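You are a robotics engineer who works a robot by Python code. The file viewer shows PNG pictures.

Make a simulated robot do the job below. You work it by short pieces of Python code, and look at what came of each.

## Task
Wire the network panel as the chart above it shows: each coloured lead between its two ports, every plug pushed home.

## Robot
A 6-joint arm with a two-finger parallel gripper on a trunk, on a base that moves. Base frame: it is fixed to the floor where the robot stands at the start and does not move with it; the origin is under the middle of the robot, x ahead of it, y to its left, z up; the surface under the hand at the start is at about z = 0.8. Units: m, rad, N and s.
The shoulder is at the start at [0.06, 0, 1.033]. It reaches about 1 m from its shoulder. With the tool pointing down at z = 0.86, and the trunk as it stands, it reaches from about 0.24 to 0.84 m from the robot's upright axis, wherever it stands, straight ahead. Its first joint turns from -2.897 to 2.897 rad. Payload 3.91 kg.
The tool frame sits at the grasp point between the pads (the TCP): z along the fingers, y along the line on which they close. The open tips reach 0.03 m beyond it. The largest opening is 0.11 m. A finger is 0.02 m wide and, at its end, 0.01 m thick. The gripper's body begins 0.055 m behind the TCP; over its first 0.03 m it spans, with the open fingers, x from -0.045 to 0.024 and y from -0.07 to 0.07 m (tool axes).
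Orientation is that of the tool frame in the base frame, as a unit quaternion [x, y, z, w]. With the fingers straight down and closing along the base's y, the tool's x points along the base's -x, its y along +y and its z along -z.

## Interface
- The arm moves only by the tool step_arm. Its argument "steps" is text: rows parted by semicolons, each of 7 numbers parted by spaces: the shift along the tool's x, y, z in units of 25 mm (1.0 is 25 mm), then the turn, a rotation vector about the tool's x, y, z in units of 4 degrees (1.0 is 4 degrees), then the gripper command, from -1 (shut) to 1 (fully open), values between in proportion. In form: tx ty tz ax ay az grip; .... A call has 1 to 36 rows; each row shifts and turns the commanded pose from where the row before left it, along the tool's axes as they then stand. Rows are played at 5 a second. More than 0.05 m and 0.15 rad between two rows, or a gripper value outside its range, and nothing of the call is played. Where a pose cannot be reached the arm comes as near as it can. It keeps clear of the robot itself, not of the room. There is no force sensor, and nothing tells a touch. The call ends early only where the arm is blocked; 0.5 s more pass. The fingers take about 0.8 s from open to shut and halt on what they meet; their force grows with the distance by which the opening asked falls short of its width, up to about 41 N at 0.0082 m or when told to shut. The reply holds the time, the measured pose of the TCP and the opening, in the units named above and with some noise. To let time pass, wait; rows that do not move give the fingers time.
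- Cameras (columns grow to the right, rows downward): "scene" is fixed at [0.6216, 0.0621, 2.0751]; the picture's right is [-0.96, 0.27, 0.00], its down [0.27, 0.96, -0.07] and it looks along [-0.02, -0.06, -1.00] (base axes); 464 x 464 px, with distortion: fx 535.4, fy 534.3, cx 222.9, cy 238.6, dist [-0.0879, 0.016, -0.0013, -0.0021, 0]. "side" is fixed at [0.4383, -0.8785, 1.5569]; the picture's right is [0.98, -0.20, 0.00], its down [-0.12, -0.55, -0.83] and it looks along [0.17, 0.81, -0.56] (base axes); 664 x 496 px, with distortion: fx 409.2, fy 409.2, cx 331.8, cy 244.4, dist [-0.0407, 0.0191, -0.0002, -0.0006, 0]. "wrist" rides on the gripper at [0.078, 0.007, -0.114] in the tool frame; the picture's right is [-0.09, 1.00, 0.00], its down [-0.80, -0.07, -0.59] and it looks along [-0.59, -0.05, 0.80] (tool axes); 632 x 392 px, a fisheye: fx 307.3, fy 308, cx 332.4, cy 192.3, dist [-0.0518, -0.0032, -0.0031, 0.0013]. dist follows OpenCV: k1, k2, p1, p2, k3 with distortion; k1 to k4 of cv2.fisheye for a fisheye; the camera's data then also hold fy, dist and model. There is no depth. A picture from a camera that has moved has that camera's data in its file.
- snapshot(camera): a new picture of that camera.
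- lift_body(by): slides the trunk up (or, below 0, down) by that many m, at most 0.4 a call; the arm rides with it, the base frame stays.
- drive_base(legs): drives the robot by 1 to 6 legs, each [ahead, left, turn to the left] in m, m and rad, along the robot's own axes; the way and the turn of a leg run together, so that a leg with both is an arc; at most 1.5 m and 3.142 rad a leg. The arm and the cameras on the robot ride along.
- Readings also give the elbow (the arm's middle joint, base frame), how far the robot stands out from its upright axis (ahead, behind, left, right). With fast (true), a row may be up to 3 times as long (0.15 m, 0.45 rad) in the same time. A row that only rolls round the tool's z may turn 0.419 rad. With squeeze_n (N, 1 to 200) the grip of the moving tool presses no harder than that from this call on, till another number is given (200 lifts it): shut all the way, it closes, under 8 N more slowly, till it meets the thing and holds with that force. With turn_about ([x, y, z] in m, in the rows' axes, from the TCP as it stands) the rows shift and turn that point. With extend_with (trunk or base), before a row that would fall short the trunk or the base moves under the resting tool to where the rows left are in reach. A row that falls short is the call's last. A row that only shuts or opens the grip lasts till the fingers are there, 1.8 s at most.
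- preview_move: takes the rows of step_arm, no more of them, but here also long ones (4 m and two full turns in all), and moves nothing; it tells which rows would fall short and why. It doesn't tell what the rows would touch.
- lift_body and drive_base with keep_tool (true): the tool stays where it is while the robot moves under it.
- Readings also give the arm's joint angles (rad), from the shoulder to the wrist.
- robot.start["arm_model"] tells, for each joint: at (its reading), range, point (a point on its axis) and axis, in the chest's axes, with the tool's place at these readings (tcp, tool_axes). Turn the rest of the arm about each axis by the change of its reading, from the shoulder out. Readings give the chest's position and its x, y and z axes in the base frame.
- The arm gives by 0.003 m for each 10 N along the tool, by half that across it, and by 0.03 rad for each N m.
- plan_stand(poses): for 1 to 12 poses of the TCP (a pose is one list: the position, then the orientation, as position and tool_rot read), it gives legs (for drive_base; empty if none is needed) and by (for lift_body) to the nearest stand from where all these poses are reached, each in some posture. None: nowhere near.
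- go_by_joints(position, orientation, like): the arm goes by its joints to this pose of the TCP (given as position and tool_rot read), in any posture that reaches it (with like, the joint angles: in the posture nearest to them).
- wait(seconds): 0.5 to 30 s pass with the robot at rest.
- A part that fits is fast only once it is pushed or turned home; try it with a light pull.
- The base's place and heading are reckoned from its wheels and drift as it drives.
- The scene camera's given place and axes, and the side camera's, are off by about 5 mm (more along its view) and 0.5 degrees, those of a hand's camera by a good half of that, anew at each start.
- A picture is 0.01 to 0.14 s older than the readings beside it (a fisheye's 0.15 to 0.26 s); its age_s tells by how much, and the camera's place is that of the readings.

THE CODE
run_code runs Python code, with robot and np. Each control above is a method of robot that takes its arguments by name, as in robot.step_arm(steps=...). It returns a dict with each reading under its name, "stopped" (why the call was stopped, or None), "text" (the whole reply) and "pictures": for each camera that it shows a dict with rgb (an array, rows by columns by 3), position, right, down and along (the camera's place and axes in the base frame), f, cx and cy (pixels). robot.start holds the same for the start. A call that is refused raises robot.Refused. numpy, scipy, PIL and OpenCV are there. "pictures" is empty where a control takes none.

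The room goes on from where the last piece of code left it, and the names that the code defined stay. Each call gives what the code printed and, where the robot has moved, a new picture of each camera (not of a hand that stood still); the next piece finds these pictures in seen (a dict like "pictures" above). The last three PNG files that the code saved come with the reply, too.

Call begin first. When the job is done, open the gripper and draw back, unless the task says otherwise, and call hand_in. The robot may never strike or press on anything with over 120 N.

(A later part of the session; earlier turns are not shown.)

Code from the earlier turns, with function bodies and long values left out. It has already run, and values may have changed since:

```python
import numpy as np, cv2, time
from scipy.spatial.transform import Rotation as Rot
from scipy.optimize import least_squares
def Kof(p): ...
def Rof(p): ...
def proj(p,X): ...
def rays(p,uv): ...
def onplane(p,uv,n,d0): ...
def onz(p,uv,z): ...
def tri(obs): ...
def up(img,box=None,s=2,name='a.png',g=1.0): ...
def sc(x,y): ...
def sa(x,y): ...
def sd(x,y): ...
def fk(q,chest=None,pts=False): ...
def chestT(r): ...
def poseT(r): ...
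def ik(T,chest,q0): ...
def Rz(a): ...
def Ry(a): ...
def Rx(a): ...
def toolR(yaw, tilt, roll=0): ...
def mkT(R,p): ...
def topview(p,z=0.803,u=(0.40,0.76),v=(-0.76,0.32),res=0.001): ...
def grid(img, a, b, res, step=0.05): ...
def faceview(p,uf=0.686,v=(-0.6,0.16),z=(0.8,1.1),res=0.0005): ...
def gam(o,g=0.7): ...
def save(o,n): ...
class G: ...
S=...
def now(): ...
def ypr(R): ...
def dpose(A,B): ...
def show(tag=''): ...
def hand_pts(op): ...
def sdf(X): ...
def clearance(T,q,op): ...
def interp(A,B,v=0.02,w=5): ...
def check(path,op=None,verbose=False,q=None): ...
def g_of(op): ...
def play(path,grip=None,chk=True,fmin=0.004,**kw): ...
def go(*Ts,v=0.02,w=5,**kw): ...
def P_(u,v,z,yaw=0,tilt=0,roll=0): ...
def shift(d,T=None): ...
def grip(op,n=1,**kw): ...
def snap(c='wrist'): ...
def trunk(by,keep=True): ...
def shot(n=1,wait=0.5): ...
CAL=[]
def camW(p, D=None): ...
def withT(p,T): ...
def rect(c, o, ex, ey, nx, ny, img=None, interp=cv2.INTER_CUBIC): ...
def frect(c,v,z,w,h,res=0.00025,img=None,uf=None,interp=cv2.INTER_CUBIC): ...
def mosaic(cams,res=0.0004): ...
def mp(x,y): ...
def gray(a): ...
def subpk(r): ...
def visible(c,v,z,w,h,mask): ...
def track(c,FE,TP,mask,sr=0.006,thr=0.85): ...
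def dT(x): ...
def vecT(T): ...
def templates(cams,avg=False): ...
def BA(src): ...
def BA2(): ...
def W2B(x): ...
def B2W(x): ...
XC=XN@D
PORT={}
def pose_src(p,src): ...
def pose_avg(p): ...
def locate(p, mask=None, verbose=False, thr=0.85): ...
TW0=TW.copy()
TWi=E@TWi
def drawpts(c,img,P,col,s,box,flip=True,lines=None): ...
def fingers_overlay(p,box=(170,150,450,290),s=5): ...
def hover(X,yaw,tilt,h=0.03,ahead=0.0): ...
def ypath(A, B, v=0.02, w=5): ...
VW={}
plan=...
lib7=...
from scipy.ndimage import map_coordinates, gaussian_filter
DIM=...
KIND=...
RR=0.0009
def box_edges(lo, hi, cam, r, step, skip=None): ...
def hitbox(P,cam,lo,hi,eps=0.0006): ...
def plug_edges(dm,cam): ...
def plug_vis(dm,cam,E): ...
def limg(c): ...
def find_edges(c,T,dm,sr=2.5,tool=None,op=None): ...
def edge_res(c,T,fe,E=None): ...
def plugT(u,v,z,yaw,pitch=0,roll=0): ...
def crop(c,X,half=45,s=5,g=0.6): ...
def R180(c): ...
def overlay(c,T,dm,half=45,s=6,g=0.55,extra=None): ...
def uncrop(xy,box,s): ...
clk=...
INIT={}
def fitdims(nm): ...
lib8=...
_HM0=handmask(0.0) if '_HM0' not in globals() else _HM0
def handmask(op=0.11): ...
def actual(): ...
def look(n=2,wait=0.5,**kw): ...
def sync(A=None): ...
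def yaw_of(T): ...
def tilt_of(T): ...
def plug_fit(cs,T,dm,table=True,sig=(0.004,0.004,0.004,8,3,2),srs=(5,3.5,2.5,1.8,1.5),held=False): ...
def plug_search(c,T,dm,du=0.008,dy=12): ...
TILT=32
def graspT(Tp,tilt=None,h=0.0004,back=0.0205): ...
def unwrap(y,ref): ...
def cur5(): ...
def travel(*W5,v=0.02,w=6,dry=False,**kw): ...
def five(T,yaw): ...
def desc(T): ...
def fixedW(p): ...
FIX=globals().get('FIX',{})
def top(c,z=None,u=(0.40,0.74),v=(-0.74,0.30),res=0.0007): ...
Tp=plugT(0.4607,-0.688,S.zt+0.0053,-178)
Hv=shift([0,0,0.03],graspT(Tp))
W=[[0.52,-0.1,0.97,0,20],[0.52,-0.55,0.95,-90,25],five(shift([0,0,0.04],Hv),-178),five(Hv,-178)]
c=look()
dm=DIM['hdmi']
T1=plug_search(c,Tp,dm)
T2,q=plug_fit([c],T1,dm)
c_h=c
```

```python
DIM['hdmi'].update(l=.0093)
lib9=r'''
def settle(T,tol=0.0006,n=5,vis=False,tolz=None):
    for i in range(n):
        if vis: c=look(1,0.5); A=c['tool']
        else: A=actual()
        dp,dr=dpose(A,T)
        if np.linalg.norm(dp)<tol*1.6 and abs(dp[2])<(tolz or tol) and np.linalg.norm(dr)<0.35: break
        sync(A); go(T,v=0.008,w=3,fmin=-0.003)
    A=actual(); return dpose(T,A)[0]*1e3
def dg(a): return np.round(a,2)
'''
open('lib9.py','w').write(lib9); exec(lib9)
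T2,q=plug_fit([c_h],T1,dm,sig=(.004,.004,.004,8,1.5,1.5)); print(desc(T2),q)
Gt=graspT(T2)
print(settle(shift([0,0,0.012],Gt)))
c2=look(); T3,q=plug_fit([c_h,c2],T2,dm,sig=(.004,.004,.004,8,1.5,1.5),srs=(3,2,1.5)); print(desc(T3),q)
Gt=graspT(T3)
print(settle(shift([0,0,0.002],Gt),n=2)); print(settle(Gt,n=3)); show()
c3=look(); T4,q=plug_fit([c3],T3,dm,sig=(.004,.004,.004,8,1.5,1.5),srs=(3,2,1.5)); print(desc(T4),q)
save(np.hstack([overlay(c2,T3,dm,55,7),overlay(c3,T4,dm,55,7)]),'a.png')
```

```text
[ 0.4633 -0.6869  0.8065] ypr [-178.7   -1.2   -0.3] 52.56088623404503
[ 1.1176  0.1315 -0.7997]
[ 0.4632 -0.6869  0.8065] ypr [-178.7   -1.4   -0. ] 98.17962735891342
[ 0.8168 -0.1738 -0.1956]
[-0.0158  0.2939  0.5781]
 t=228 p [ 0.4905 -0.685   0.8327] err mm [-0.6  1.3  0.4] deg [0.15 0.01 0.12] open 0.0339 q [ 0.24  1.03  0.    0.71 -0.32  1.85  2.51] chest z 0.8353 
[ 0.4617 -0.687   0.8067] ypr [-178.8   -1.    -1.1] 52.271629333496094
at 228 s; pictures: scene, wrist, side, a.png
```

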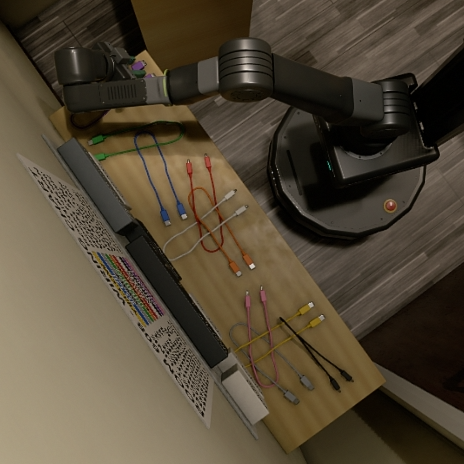

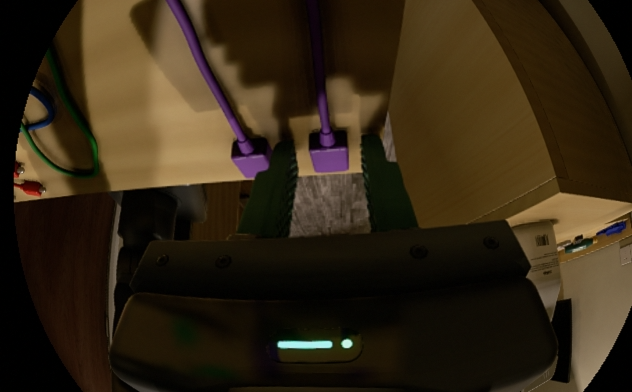

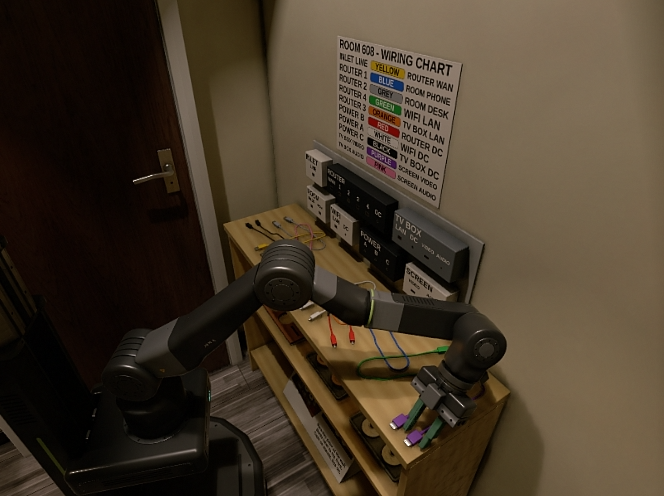

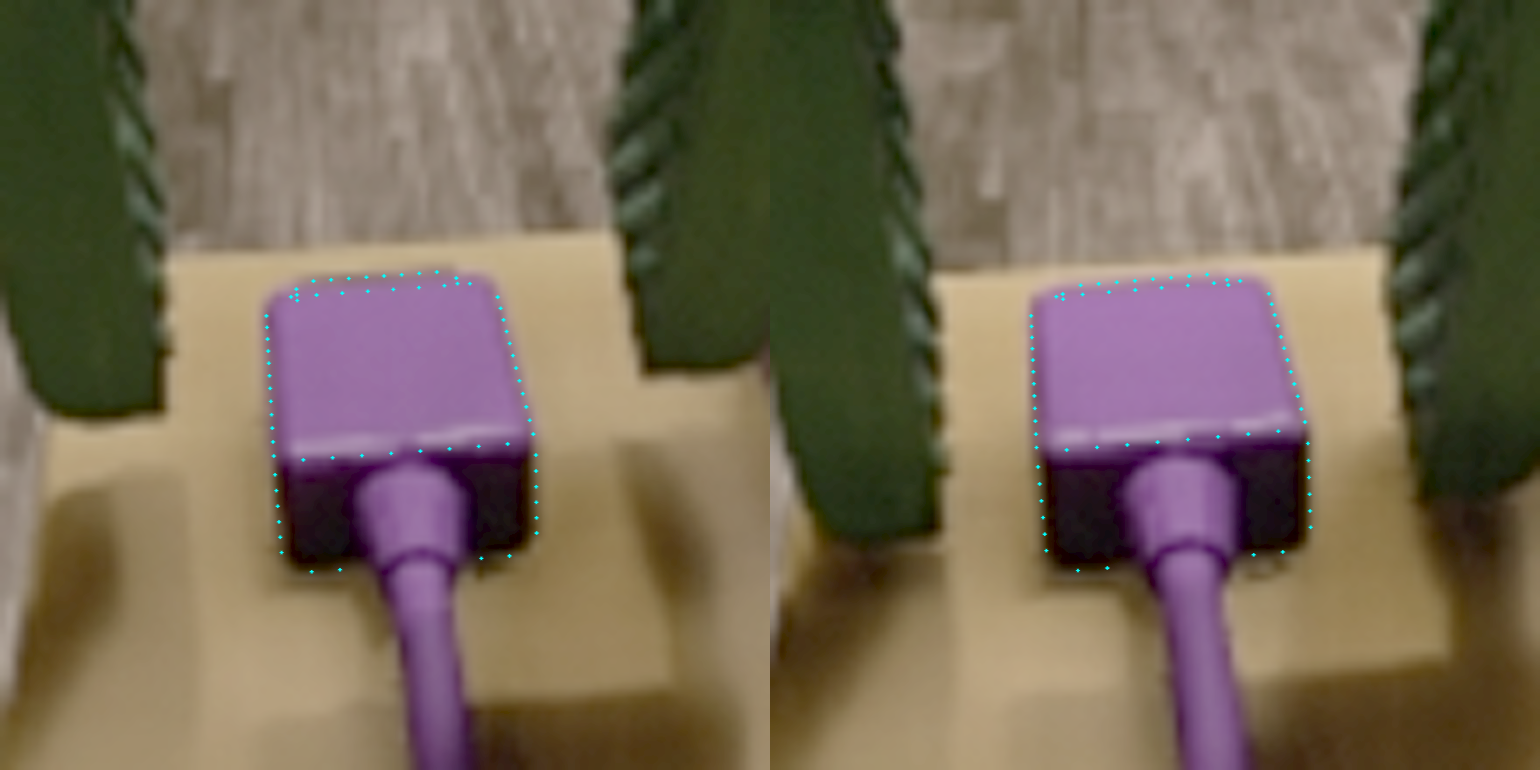

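```python
DIM['hdmi'].update(l=.0087,W=.0191)
src=open('lib7.py').read()
src=src.replace("    return ~(hitbox(P,cam,[-L,-W/2,-H/2],[0,W/2,H/2],0.0005)|","    return ~(((P[:,0]>0.0005)&(cam[0]<-0.05)&hitbox(P,cam,[-L,-W/2,-H/2],[0,W/2,H/2+0.0012],0.0))|hitbox(P,cam,[-L,-W/2,-H/2],[0,W/2,H/2],0.0005)|")
i=src.index('def box_edges'); open('lib7.py','w').write(src); exec(src[i:])
T4,q=plug_fit([c3],T3,dm,sig=(.004,.004,.004,8,1.5,1.5),srs=(3,2,1.5)); print(desc(T4),q)
grip(0.0); S.hand=np.linalg.inv(c3['tool'])@T4
c4=look(3,1.0); T5,q=plug_fit([c4],T4,dm,sig=(.004,.004,.004,8,2,2),srs=(3,2,1.5),held=True); print(desc(T5),q,S.r['opening'])
S.hand=np.linalg.inv(c4['tool'])@T5
def handdesc(Hd,tilt=None):
    return desc(mkT(toolR(0,TILT if tilt is None else tilt),[0,0,0])@Hd)
print(handdesc(S.hand))
sync(); go(shift([0,0,0.03]),v=0.006,fmin=-0.003)
c5=look(3,0.5); T6,q=plug_fit([c5],c5['tool']@S.hand,dm,table=False,sig=(.0003,.001,.001,3,3,3),srs=(3,2,1.5),held=True); print(handdesc(np.linalg.inv(c5['tool'])@T6),q,S.r['opening'])
save(np.hstack([overlay(c4,T5,dm,55,7),overlay(c5,T6,dm,55,7)]),'a.png')
```

```text
[ 0.4614 -0.687   0.8073] ypr [-178.7    1.3   -1.2] 49.599999999999994
[ 0.4611 -0.6874  0.8072] ypr [-176.     1.1   -0.9] 31.566186541318892 0.0189
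[ 0.0299  0.0008 -0.0255] ypr [ 2.5  1.1 -0.6]
[ 0.0296  0.0007 -0.025 ] ypr [1.5 1.2 0. ] 36.0 0.0189
at 232 s; pictures: scene, wrist, side, a.png
```

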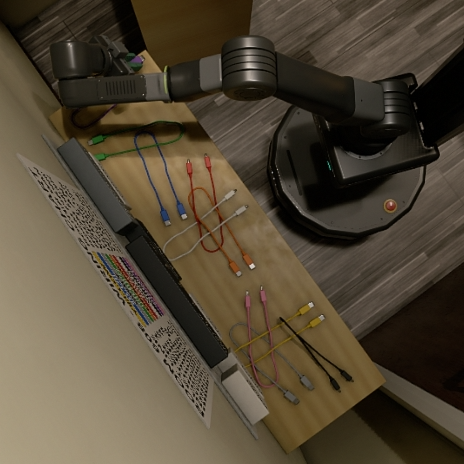

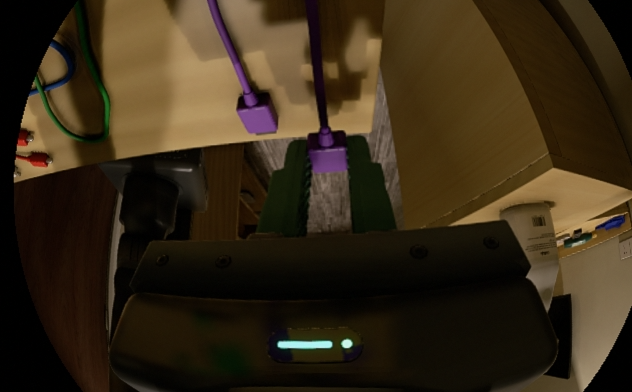

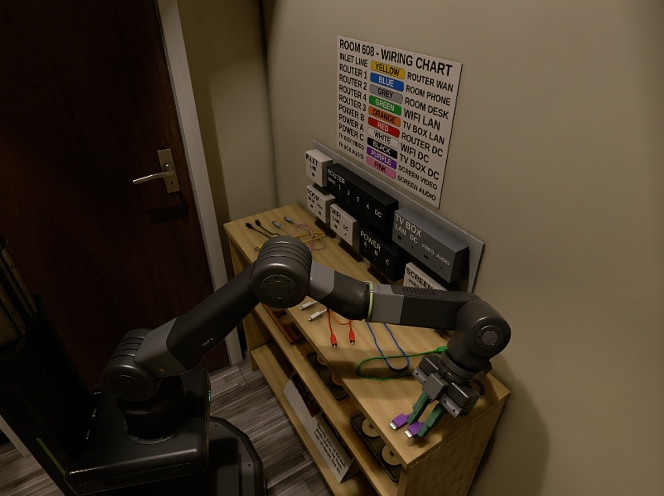

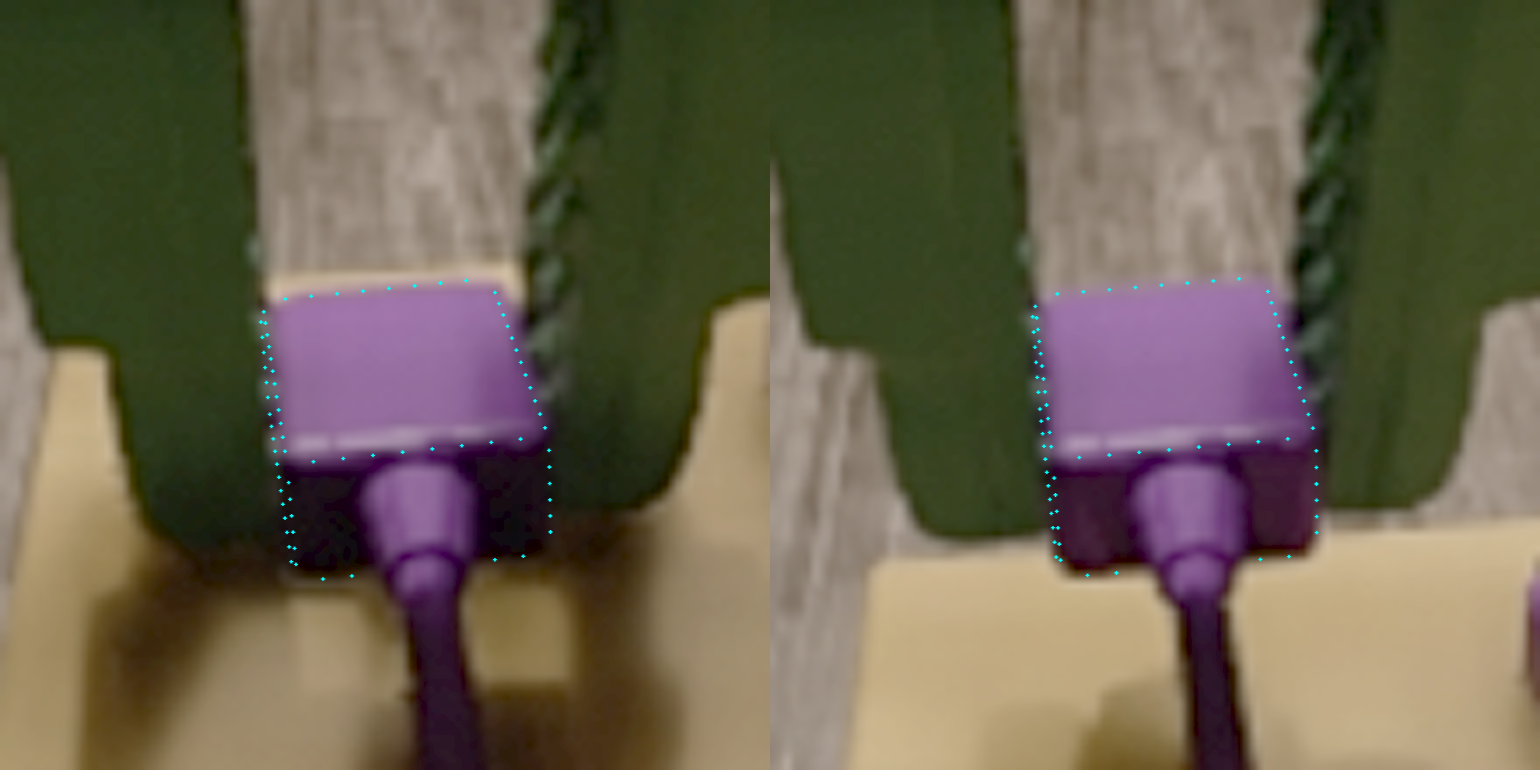

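```python
def hand_fit(c,Hd,dm,table=False,sigx=0.0003):
    # yaw and roll are set by the pads
    R0=toolR(0,TILT); Hl=mkT(R0,[0,0,0])@Hd; pit=ypr(Hl[:3,:3])[1]
    Hd=np.linalg.inv(mkT(R0,[0,0,0]))@plugT(*Hl[:3,3],0,pit,0)
    T,q=plug_fit([c],c['tool']@Hd,dm,table=table,sig=(0.004 if table else sigx,.001,.002,0.15,3,0.15),srs=(3,2,1.5),held=True)
    return np.linalg.inv(c['tool'])@T,q
H1,q=hand_fit(c4,S.hand,dm,True); print(handdesc(H1),q)
H2,q=hand_fit(c5,H1,dm); print(handdesc(H2),q); S.hand=H2
W=[[0.52,-0.68,0.93,-170,TILT],[0.55,-0.66,0.96,-130,TILT],[0.56,-0.62,0.97,-90,TILT]]
travel(*W,dry=True); travel(*W,v=0.012,w=5); show()
c=look(); H3,q=hand_fit(c,H2,dm); print(handdesc(H3),q)
save(np.hstack([overlay(c4,c4['tool']@H1,dm,45,6),overlay(c5,c5['tool']@H2,dm,45,6),overlay(c,c['tool']@H3,dm,45,6)]),'a.png')
up(snap('side')['rgb'],(320,240,540,470),4,'b.png',0.6)
```

```text
[ 0.0299 -0.0002 -0.0255] ypr [ 0.   1.3 -0. ] 26.625750839710236
[ 0.0295  0.0001 -0.0249] ypr [ 0.1  1.2 -0. ] 28.0
check: clear(finger,body,arm) [0.0478 0.0112 0.0383] ikerr 0.0061 maxjump 0.09 min wrist 1.24 q_end [ 0.03  0.62  0.    1.1  -0.55  1.24  1.32]
check: clear(finger,body,arm) [0.0406 0.01   0.0383] ikerr 0.0061 maxjump 0.08 min wrist 1.24 q_end [ 0.03  0.62  0.    1.1  -0.55  1.24  1.32]
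Traceback (most recent call last):
  File "code22", line 11, in <module>
    travel(*W,dry=True); travel(*W,v=0.012,w=5); show()
                         ~~~~~~^^^^^^^^^^^^^^^^
RuntimeError: path check failed
at 232 s; pictures: none, as the robot has not moved
```

```python
W=[[0.505,-0.68,0.875,-160,TILT],[0.53,-0.66,0.92,-130,TILT],[0.56,-0.62,0.96,-90,TILT]]
travel(*W,dry=True); travel(*W,v=0.012,w=5); show()
c=look(); H3,q=hand_fit(c,H2,dm); print(handdesc(H3),q)
save(np.hstack([overlay(c4,c4['tool']@H1,dm,45,6),overlay(c5,c5['tool']@H2,dm,45,6),overlay(c,c['tool']@H3,dm,45,6)]),'a.png')
up(snap('side')['rgb'],(320,240,540,470),4,'b.png',0.6)
```

```text
check: clear(finger,body,arm) [0.034  0.0273 0.0377] ikerr 0.0000 maxjump 0.08 min wrist 1.22 q_end [ 0.03  0.63  0.    1.12 -0.55  1.22  1.33]
 t=236 p [ 0.559  -0.6189  0.9581] err mm [-1.   1.1 -1.9] deg [-0.44  0.04  0.22] open 0.0186 q [ 0.03  0.63  0.    1.12 -0.56  1.22  1.33] chest z 0.8353 
[ 0.0293  0.0002 -0.0243] ypr [ 0.   2.5 -0. ] 43.96552813053131
at 236 s; pictures: scene, wrist, side, a.png, b.png
```

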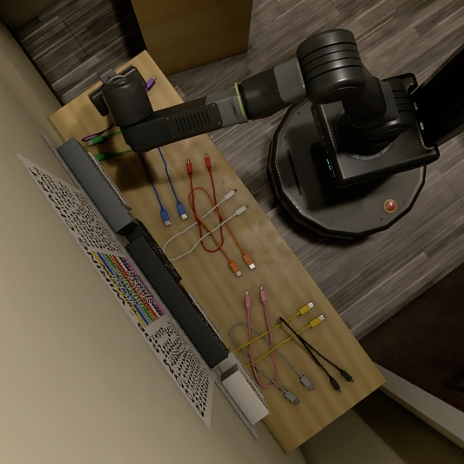

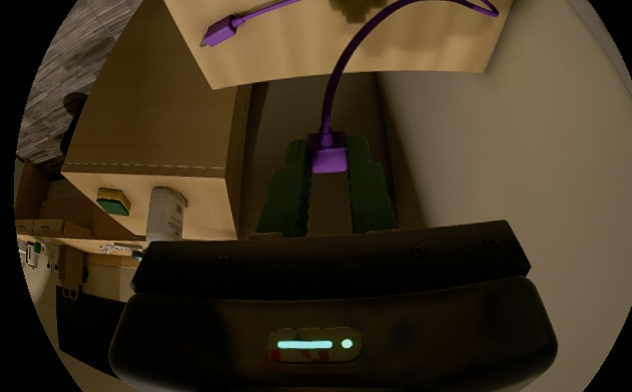

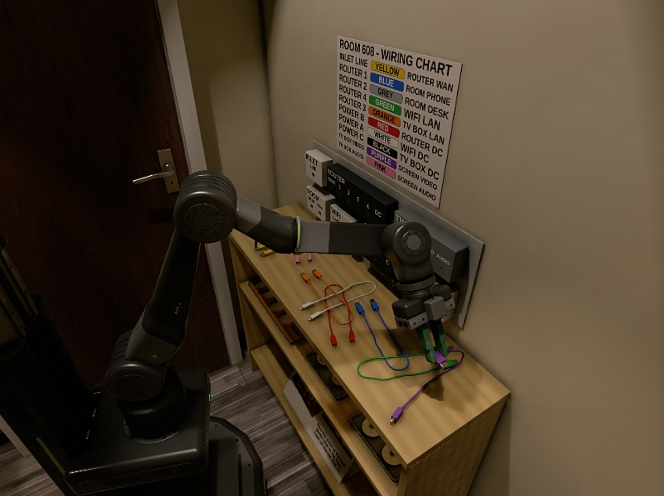

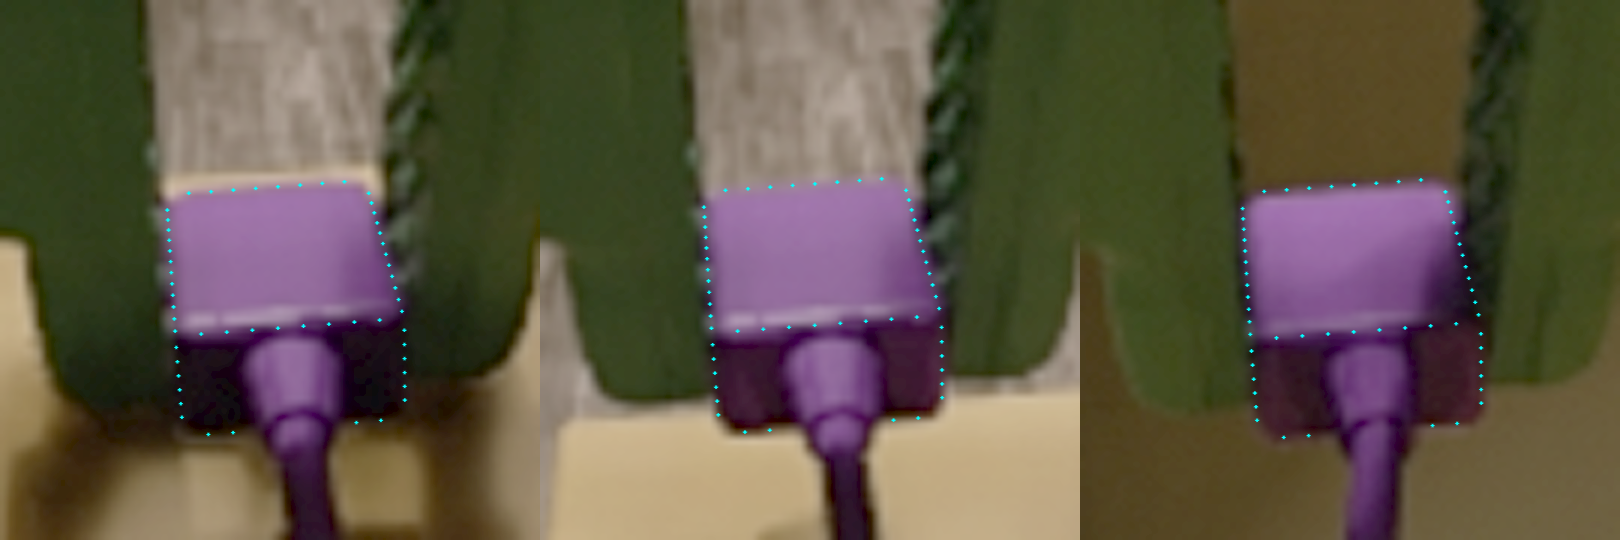

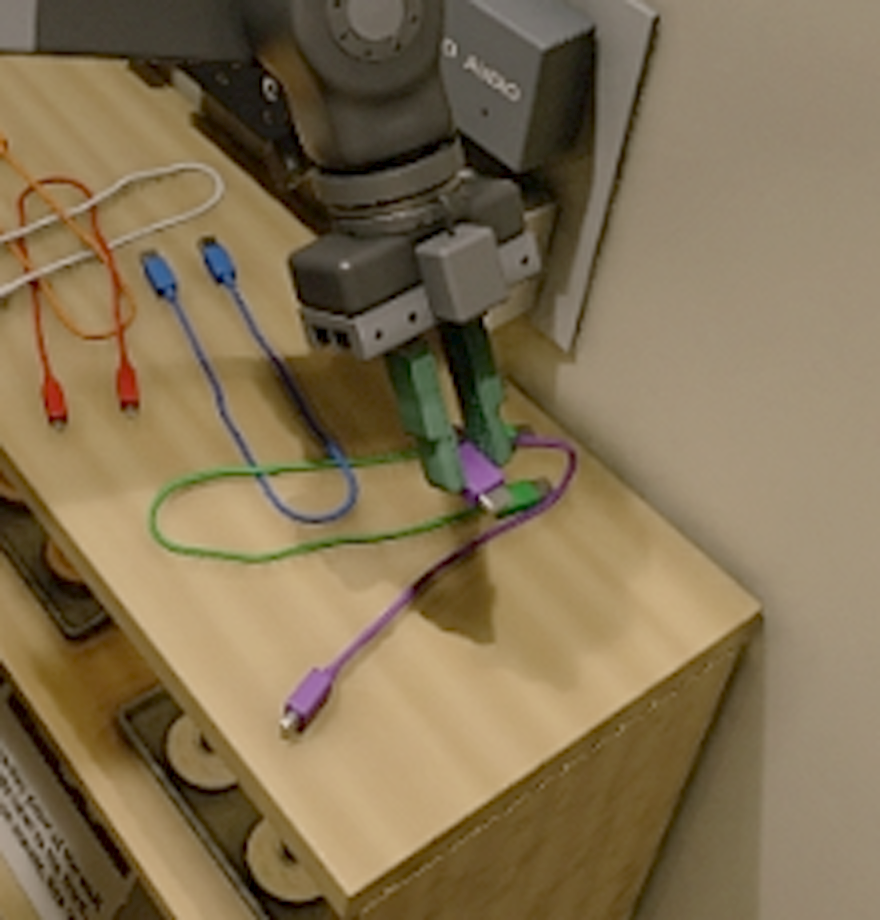

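```python
W=[[0.57,-0.55,0.96,-45,TILT],[0.58,-0.47,0.95,0,TILT],[0.60,-0.43,0.925,0,TILT]]
travel(*W,dry=True); travel(*W,v=0.012,w=5); show()
c=look(verbose=True); H3,q=hand_fit(c,H2,dm); print(handdesc(H3),q)
save(np.hstack([overlay(c,c['tool']@H3,dm,55,6)]),'a.png')
up(snap('side')['rgb'],(320,240,540,470),4,'b.png',0.6)
```

```text
check: clear(finger,body,arm) [0.0565 0.0501 0.0817] ikerr 0.0000 maxjump 0.14 min wrist 0.79 q_end [-0.09  0.42  0.    1.39  0.19  0.79 -0.36]
 t=241 p [ 0.6005 -0.429   0.9245] err mm [ 0.5  1.  -0.5] deg [-0.24 -0.15 -0.08] open 0.0186 q [-0.09  0.43  0.    1.4   0.19  0.78 -0.36] chest z 0.8344 
locate n 7 rms 0.09 vis-read mm [ 0.06 -0.12  0.2 ]
[ 0.0292  0.0001 -0.0254] ypr [ 0.  -0.7 -0. ] 34.78234605789184
at 242 s; pictures: scene, wrist, side, a.png, b.png
```

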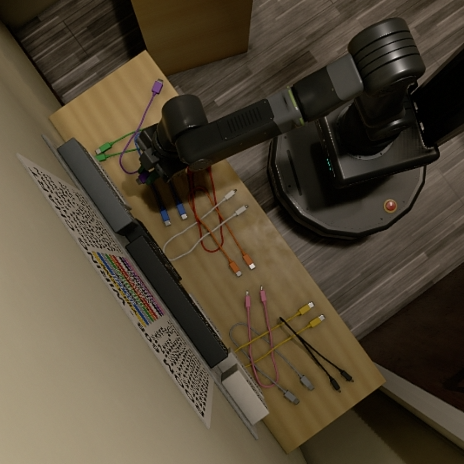

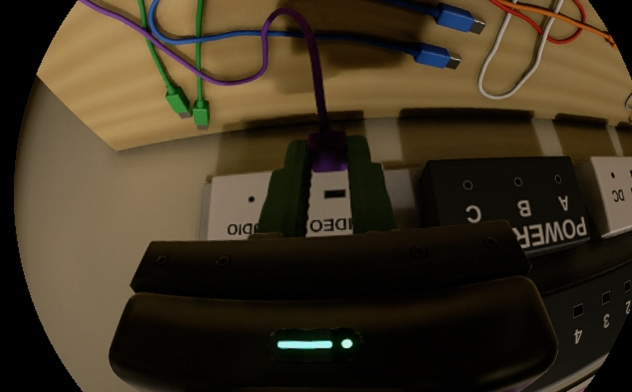

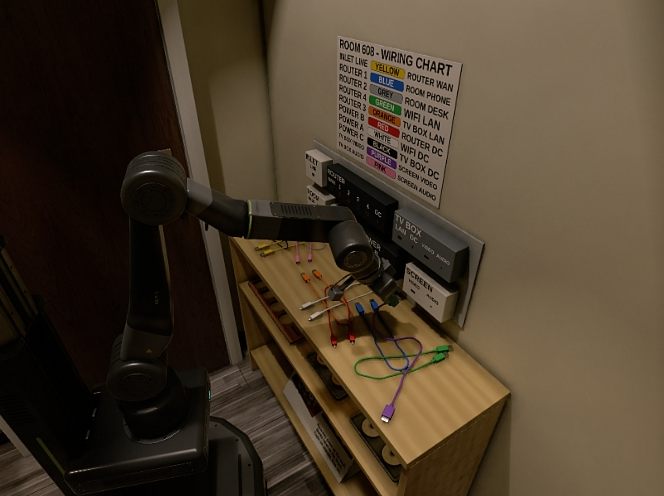

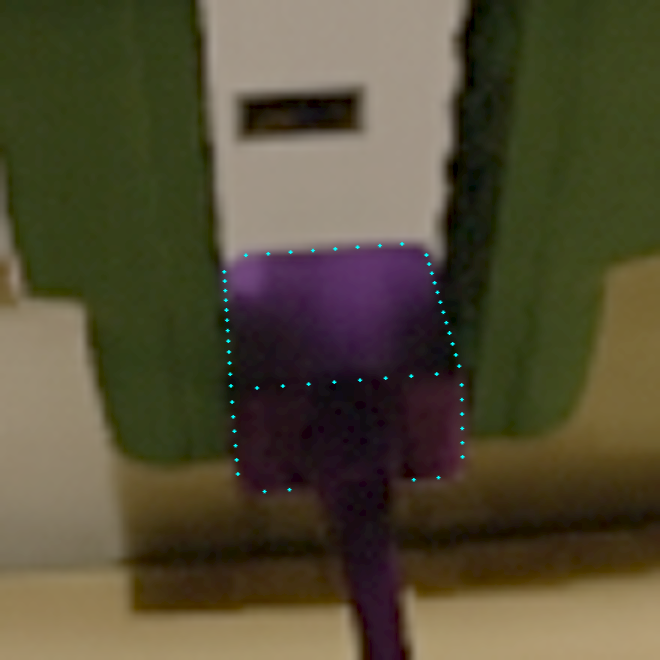

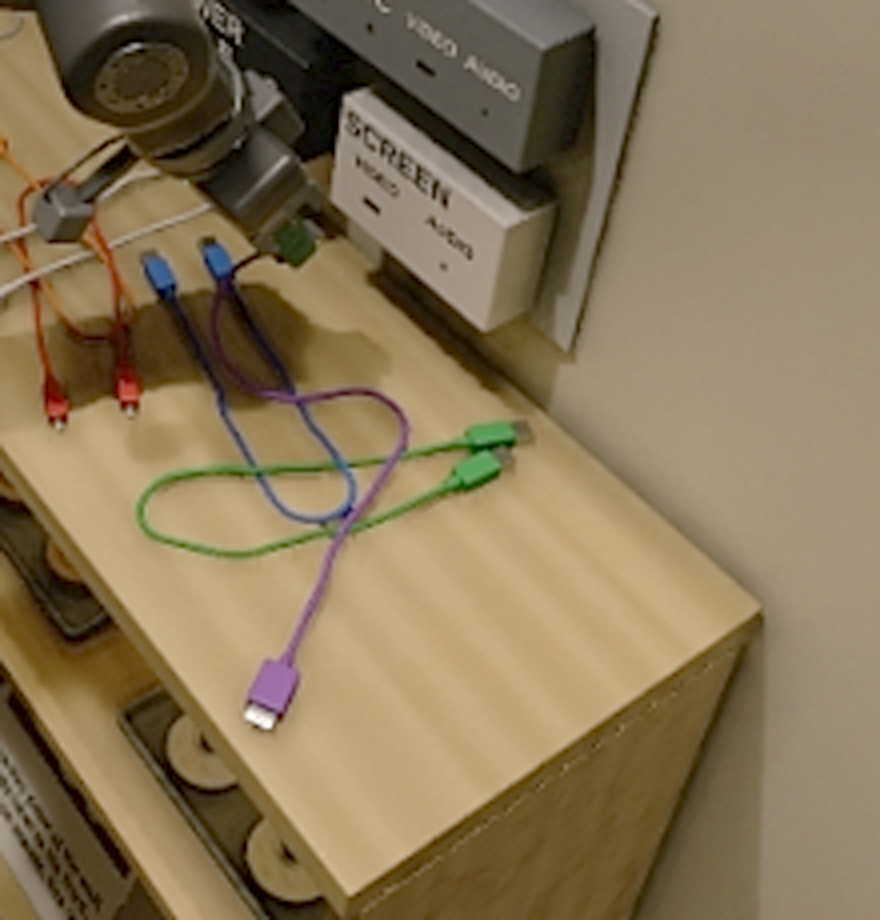

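```python
lib10=r'''
def HL(Hd): return mkT(toolR(0,S.tilt),[0,0,0])@Hd
def fromHL(x,y,z,pit=0,yaw=0,roll=0): return np.linalg.inv(mkT(toolR(0,S.tilt),[0,0,0]))@plugT(x,y,z,yaw,pit,roll)
def handdesc(Hd): return desc(HL(Hd))
def tiperr(c,port,dm,Hd=None):
    T=c['tool']@(S.hand if Hd is None else Hd); return (T[:3,3]+T[:3,0]*dm['l']-PORT[port]),ypr(T[:3,:3])
def goal(port,dm,depth,off=(0,0)):
    return plugT(S.uf-dm['l']+depth,PORT[port][1]+off[0],PORT[port][2]+off[1],0)@np.linalg.inv(S.hand)
def align(port,dm,gap=0.002,tol=0.0004,n=14,off=(0,0),verbose=True):
    Gl=goal(port,dm,-gap,off)
    for i in range(n):
        c=look(1); e,a=tiperr(c,port,dm); e=e-[-gap,*off]
        if np.hypot(e[1],e[2])<tol*(1+0.06*i) and abs(e[0])<0.0011 and np.abs(a).max()<0.4: break
        sync(c['tool']); go(Gl,v=0.008,w=3,fmin=0.0)
    if verbose: print('aligned after',i,'err mm',dg(e*1e3),'ypr',dg(a),'n',c['n'],'rms %.2f'%c['rms'])
    sync(c['tool']); return c
def portbox(port,dm):
    w,h=dm['w']/2+.0005,dm['h']/2+.0005; a=np.linspace(0,2*np.pi,17)[:-1]
    Q=np.c_[0*a,np.cos(a)*w,np.sin(a)*h] if dm['rnd'] else np.array([(0,s*w,t*h) for s in(-1,-.5,0,.5,1) for t in (-1,1)])
    return PORT[port]+Q
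def report(c,port,dm,tag=''):
    e,a=tiperr(c,port,dm); lag=dpose(c['tool'],S.cmd)[0]
    print(tag,'tip depth,dv,dz mm',dg(e*1e3),'ypr',np.round(a,1),'cmd-act',dg(lag*1e3),'open',c['r']['opening'],'n',c['n'])
    return e,lag
def pview(c,port,dm,half=40,s=5): return overlay(c,c['tool']@S.hand,dm,half,s,0.5,portbox(port,dm))
def sheet(ims,name,n=4):
    ims=list(ims)
    while len(ims)%n and len(ims)>n: ims.append(np.zeros_like(ims[0]))
    save(np.vstack([np.hstack(ims[i:i+n]) for i in range(0,len(ims),n)]),name)
'''
open('lib10.py','w').write(lib10); exec(lib10)
S.tilt=TILT
S.hand=fromHL(0.0295,0.0001,-0.0252,0.6)
port='SVID'
sync(c['tool']); go(goal(port,dm,-0.008),v=0.008)
c=align(port,dm); ims=[pview(c,port,dm)]; report(c,port,dm)
for d in (0.003,0.002):
    go(shift([d,0,0]),v=0.0015,fmin=-0.003); c=look(2); report(c,port,dm); ims.append(pview(c,port,dm))
sheet(ims,'a.png')
```

```text
aligned after 10 err mm [-1.02 -0.31  0.48] ypr [-0.3  -0.11  0.12] n 10 rms 0.09
 tip depth,dv,dz mm [-3.02 -0.31  0.48] ypr [-0.3 -0.1  0.1] cmd-act [0. 0. 0.] open 0.0186 n 10
 tip depth,dv,dz mm [-0.24  0.01  0.65] ypr [-0.3 -0.2  0.1] cmd-act [ 0.17 -0.34 -0.22] open 0.0186 n 10
 tip depth,dv,dz mm [ 1.57 -0.21  0.68] ypr [-0.2 -0.1 -0.1] cmd-act [ 0.42 -0.18 -0.18] open 0.0186 n 10
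at 256 s; pictures: scene, wrist, side, a.png
```

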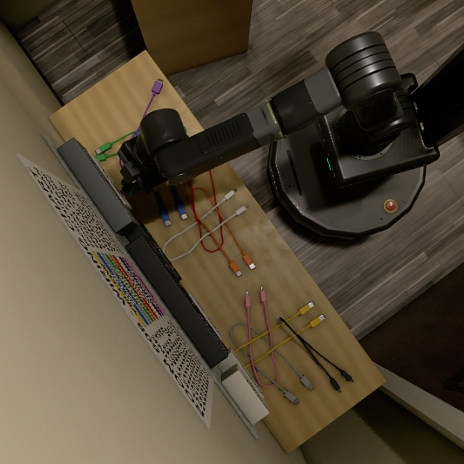

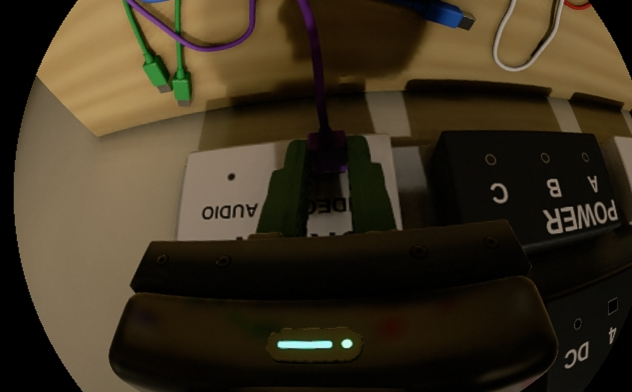

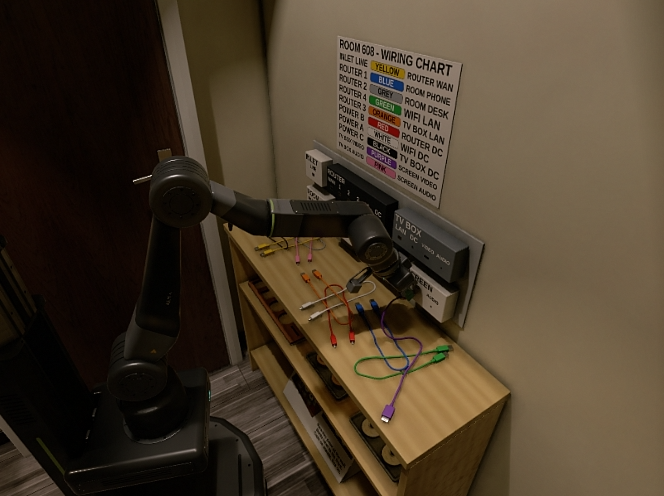

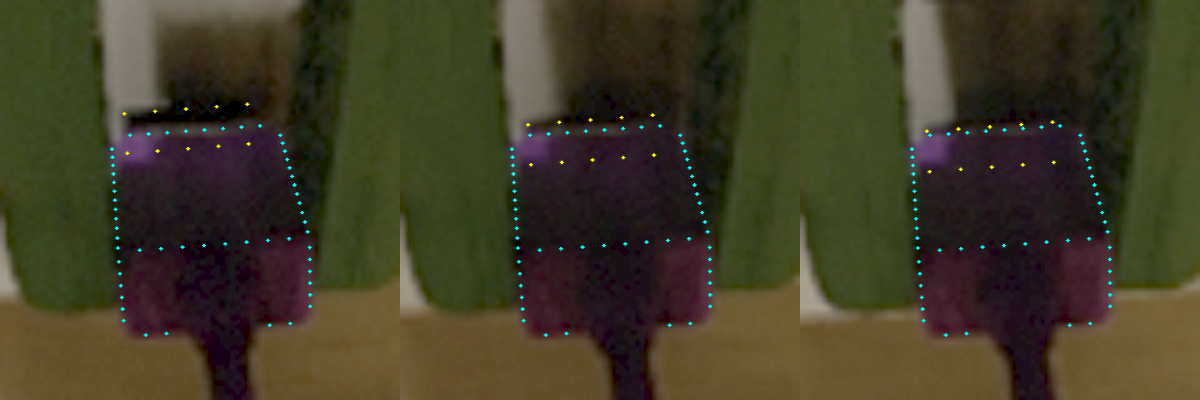

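```python
ims=[]
for k in range(7):
    e,lag=tiperr(c,port,dm)[0],dpose(c['tool'],S.cmd)[0]
    if lag[0]>0.004: break
    go(shift([0.002,-0.5*e[1]*(k<2),-0.5*e[2]*(k<2)]),v=0.001,chk=False); c=look(2); report(c,port,dm); ims.append(pview(c,port,dm))
sheet(ims,'a.png')
```

```text
tip depth,dv,dz mm [ 2.08 -0.21  0.64] ypr [-0.2 -0.2 -0.1] cmd-act [ 1.85 -0.04 -0.56] open 0.0188 n 10
 tip depth,dv,dz mm [3.29 0.09 0.68] ypr [-0.1 -0.4  0. ] cmd-act [ 2.54 -0.1  -1.07] open 0.0188 n 10
 tip depth,dv,dz mm [3.98 0.11 0.63] ypr [-0.1 -0.4 -0. ] cmd-act [ 3.87 -0.14 -0.99] open 0.0188 n 10
 tip depth,dv,dz mm [6.64 0.01 0.61] ypr [-0.1 -0.3 -0. ] cmd-act [ 3.23 -0.05 -0.94] open 0.0188 n 11
 tip depth,dv,dz mm [8.35 0.02 0.6 ] ypr [-0.1 -0.5  0. ] cmd-act [ 3.43 -0.05 -1.06] open 0.0188 n 10
 tip depth,dv,dz mm [8.52 0.01 0.57] ypr [-0.1 -0.6 -0. ] cmd-act [ 5.23 -0.06 -1.09] open 0.0188 n 10
at 263 s; pictures: scene, wrist, side, a.png
```

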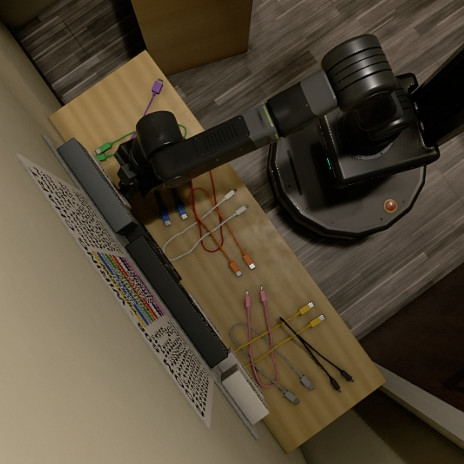

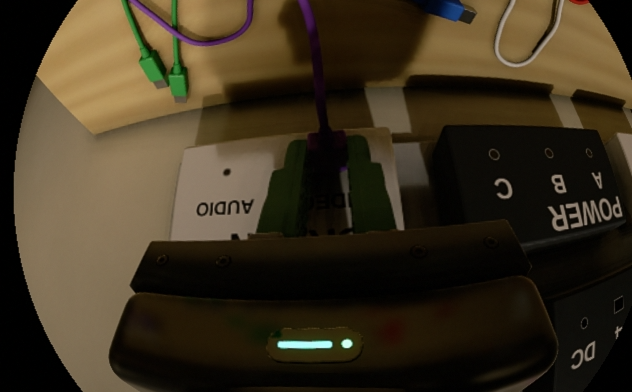

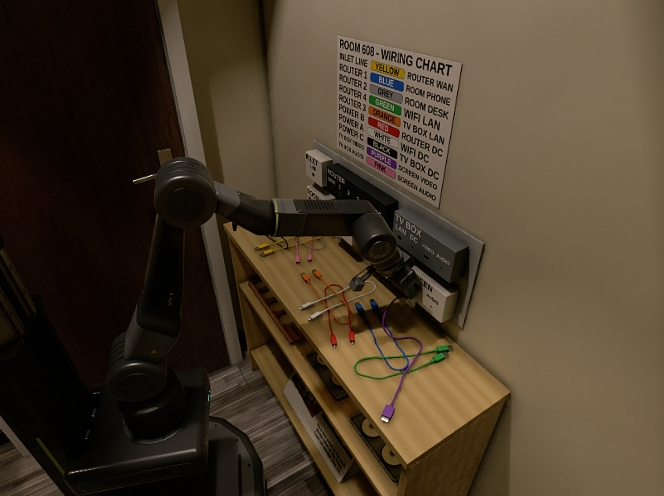

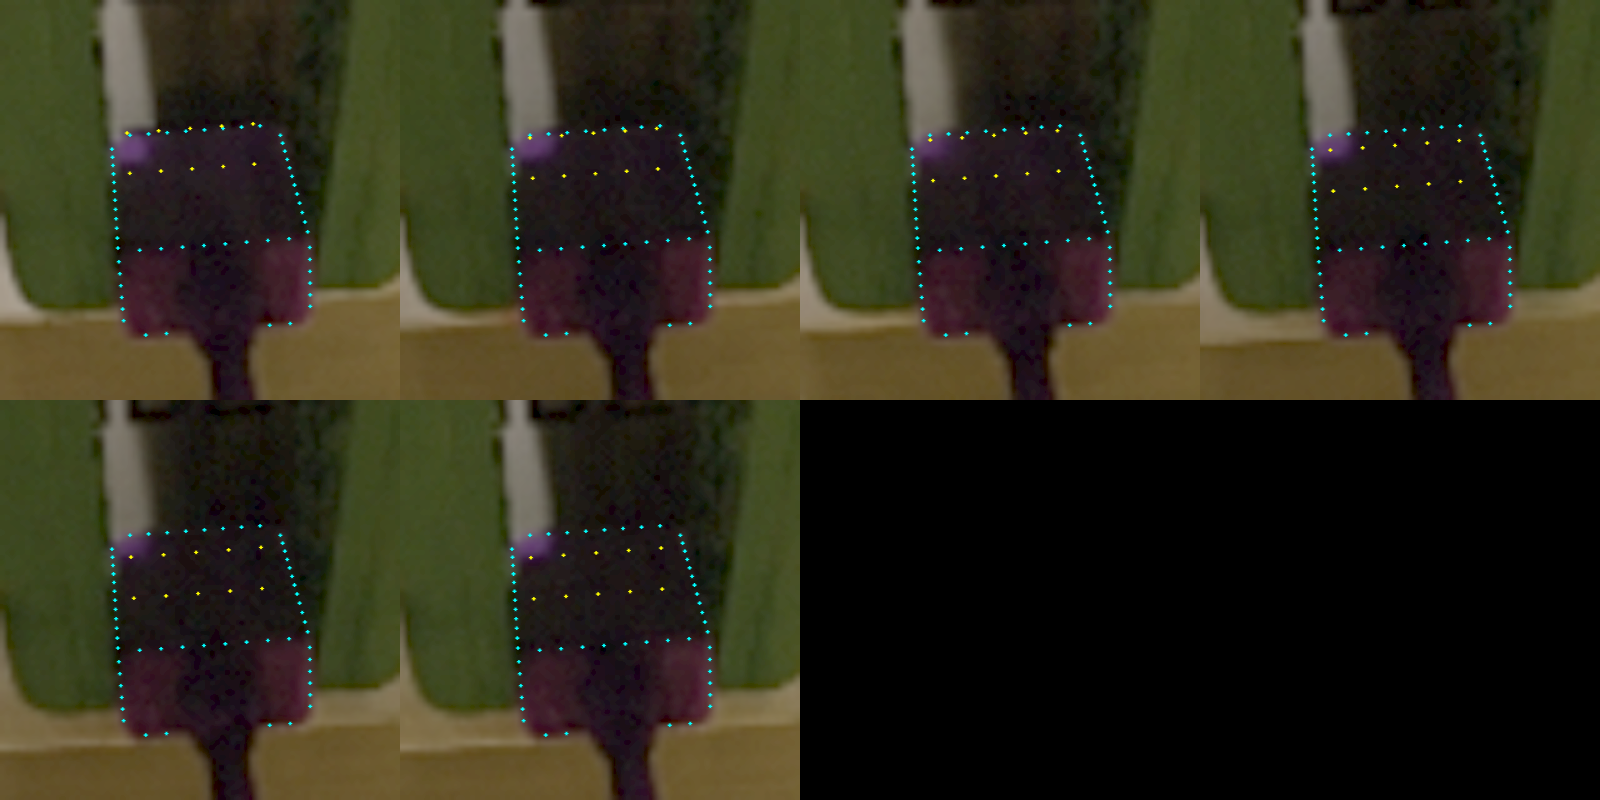

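```python
go(shift([0.002,0,0.0007]),v=0.001,chk=False); c=look(2); report(c,port,dm,'push')
e,lag=report(c,port,dm)
go(shift(-lag),v=0.002,chk=False); c=look(2); report(c,port,dm,'neutral')
go(shift([-0.0015,0,0]),v=0.001,chk=False); c=look(2); report(c,port,dm,'pull')
go(shift([0.0065,0,0]),v=0.002,chk=False); c=look(2); e,lag=report(c,port,dm,'push')
go(shift(-lag+[0.0005,0,0]),v=0.002,chk=False); c=look(2); report(c,port,dm,'neutral')
grip(0.032); c1=look(3); report(c1,port,dm,'open')
Tin=plugT(S.uf,*PORT[port][1:],0)
go(shift(S.cmd[:3,2]*-0.03+[0,0,0.005]),v=0.008,chk=False); c2=look(3)
go(shift([-0.02,0,0.02])); grip(0.11)
go(hover((0.66,-0.43),35,30,0.14,0)); c3=look(3,verbose=True)
sheet([overlay(x,Tin,dm,45,6,0.5) for x in (c1,c2,c3)],'a.png')
up(snap('side')['rgb'],(380,240,480,340),8,'b.png',0.6)
```

```text
push tip depth,dv,dz mm [ 8.64 -0.08  0.49] ypr [-0.  -1.1  0. ] cmd-act [ 6.89  0.12 -0.62] open 0.0188 n 10
 tip depth,dv,dz mm [ 8.64 -0.08  0.49] ypr [-0.  -1.1  0. ] cmd-act [ 6.89  0.12 -0.62] open 0.0188 n 10
neutral tip depth,dv,dz mm [ 8.6  -0.06  0.6 ] ypr [-0.2 -0.3 -0.1] cmd-act [ 0.4  -0.21  0.42] open 0.0188 n 10
pull tip depth,dv,dz mm [ 8.57 -0.06  0.64] ypr [-0.2 -0.2 -0.1] cmd-act [-1.02 -0.19  0.46] open 0.0188 n 10
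push tip depth,dv,dz mm [ 8.57 -0.05  0.57] ypr [-0.1 -1.  -0. ] cmd-act [ 5.1  -0.13 -0.03] open 0.0188 n 10
neutral tip depth,dv,dz mm [ 8.6  -0.06  0.63] ypr [-0.2 -0.4 -0.2] cmd-act [ 0.75 -0.1   0.34] open 0.0188 n 10
open tip depth,dv,dz mm [9.85 0.01 2.21] ypr [-0.2  0.2 -0. ] cmd-act [-0.22 -0.1  -0.82] open 0.0317 n 9
check: clear(finger,body,arm) [-0.0306 -0.0235  0.0373] ikerr 0.0000 maxjump 0.10 min wrist 0.98 q_end [-0.01  0.61  0.    0.93  0.43  1.31 -1.  ]
Traceback (most recent call last):
  File "code27", line 12, in <module>
    go(hover((0.66,-0.43),35,30,0.14,0)); c3=look(3,verbose=True)
    ~~^^^^^^^^^^^^^^^^^^^^^^^^^^^^^^^^^^
RuntimeError: path check failed
at 275 s; pictures: scene, wrist, side
```

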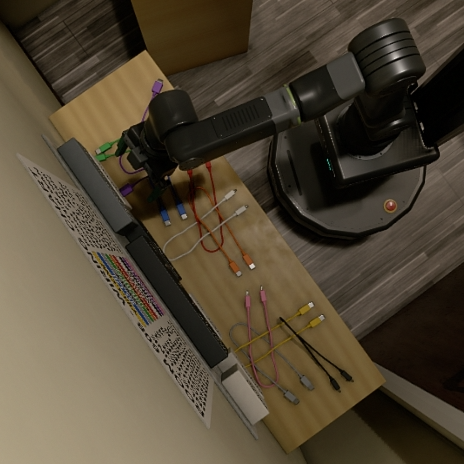

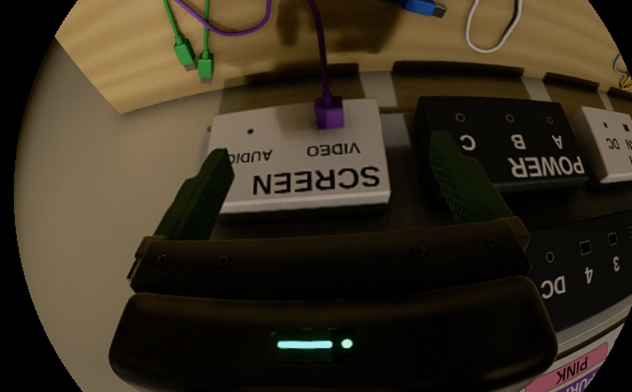

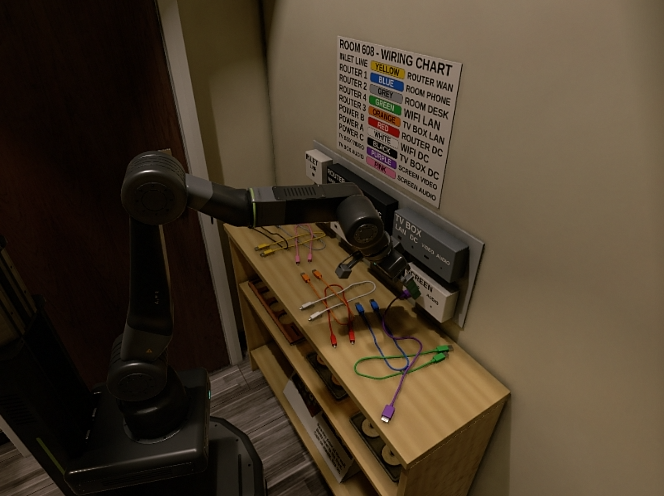

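```python
S.hand=None
sync(); go(P_(0.62,-0.56,0.95,10,45)); c3=look(3,verbose=True)
go(P_(0.62,-0.30,0.95,-10,45)); c4=look(3,verbose=True)
Tf,q=plug_fit([c2,c3,c4],Tin,dm,table=False,srs=(3,2,1.5)); print(desc(Tf),q,(Tf[:3,3]-Tin[:3,3])*1e3)
sheet([overlay(x,Tin,dm,35,7,0.5) for x in (c2,c3,c4)]+[crop(x,Tin[:3,3]+[-0.008,0,0],35,7,0.5)[0] for x in (c2,c3,c4)],'a.png',3)
PARK=[0.40,-0.2,1.08,0,20]
travel(PARK); S.r=robot.wait(seconds=0.5)
sc_=fixedW(snap('scene')); save(top(sc_),'b.png')
```

```text
locate n 4 rms 0.09 vis-read mm [ 0.38 -0.42 -0.22]
locate n 17 rms 0.11 vis-read mm [0.27 0.28 0.4 ]
[ 0.6809 -0.4301  0.8975] ypr [-0.1 -0.5 -0.2] 148.48869251161813 [ 0.032  -0.1466  0.2723]
at 286 s; pictures: scene, wrist, side, a.png, b.png
```

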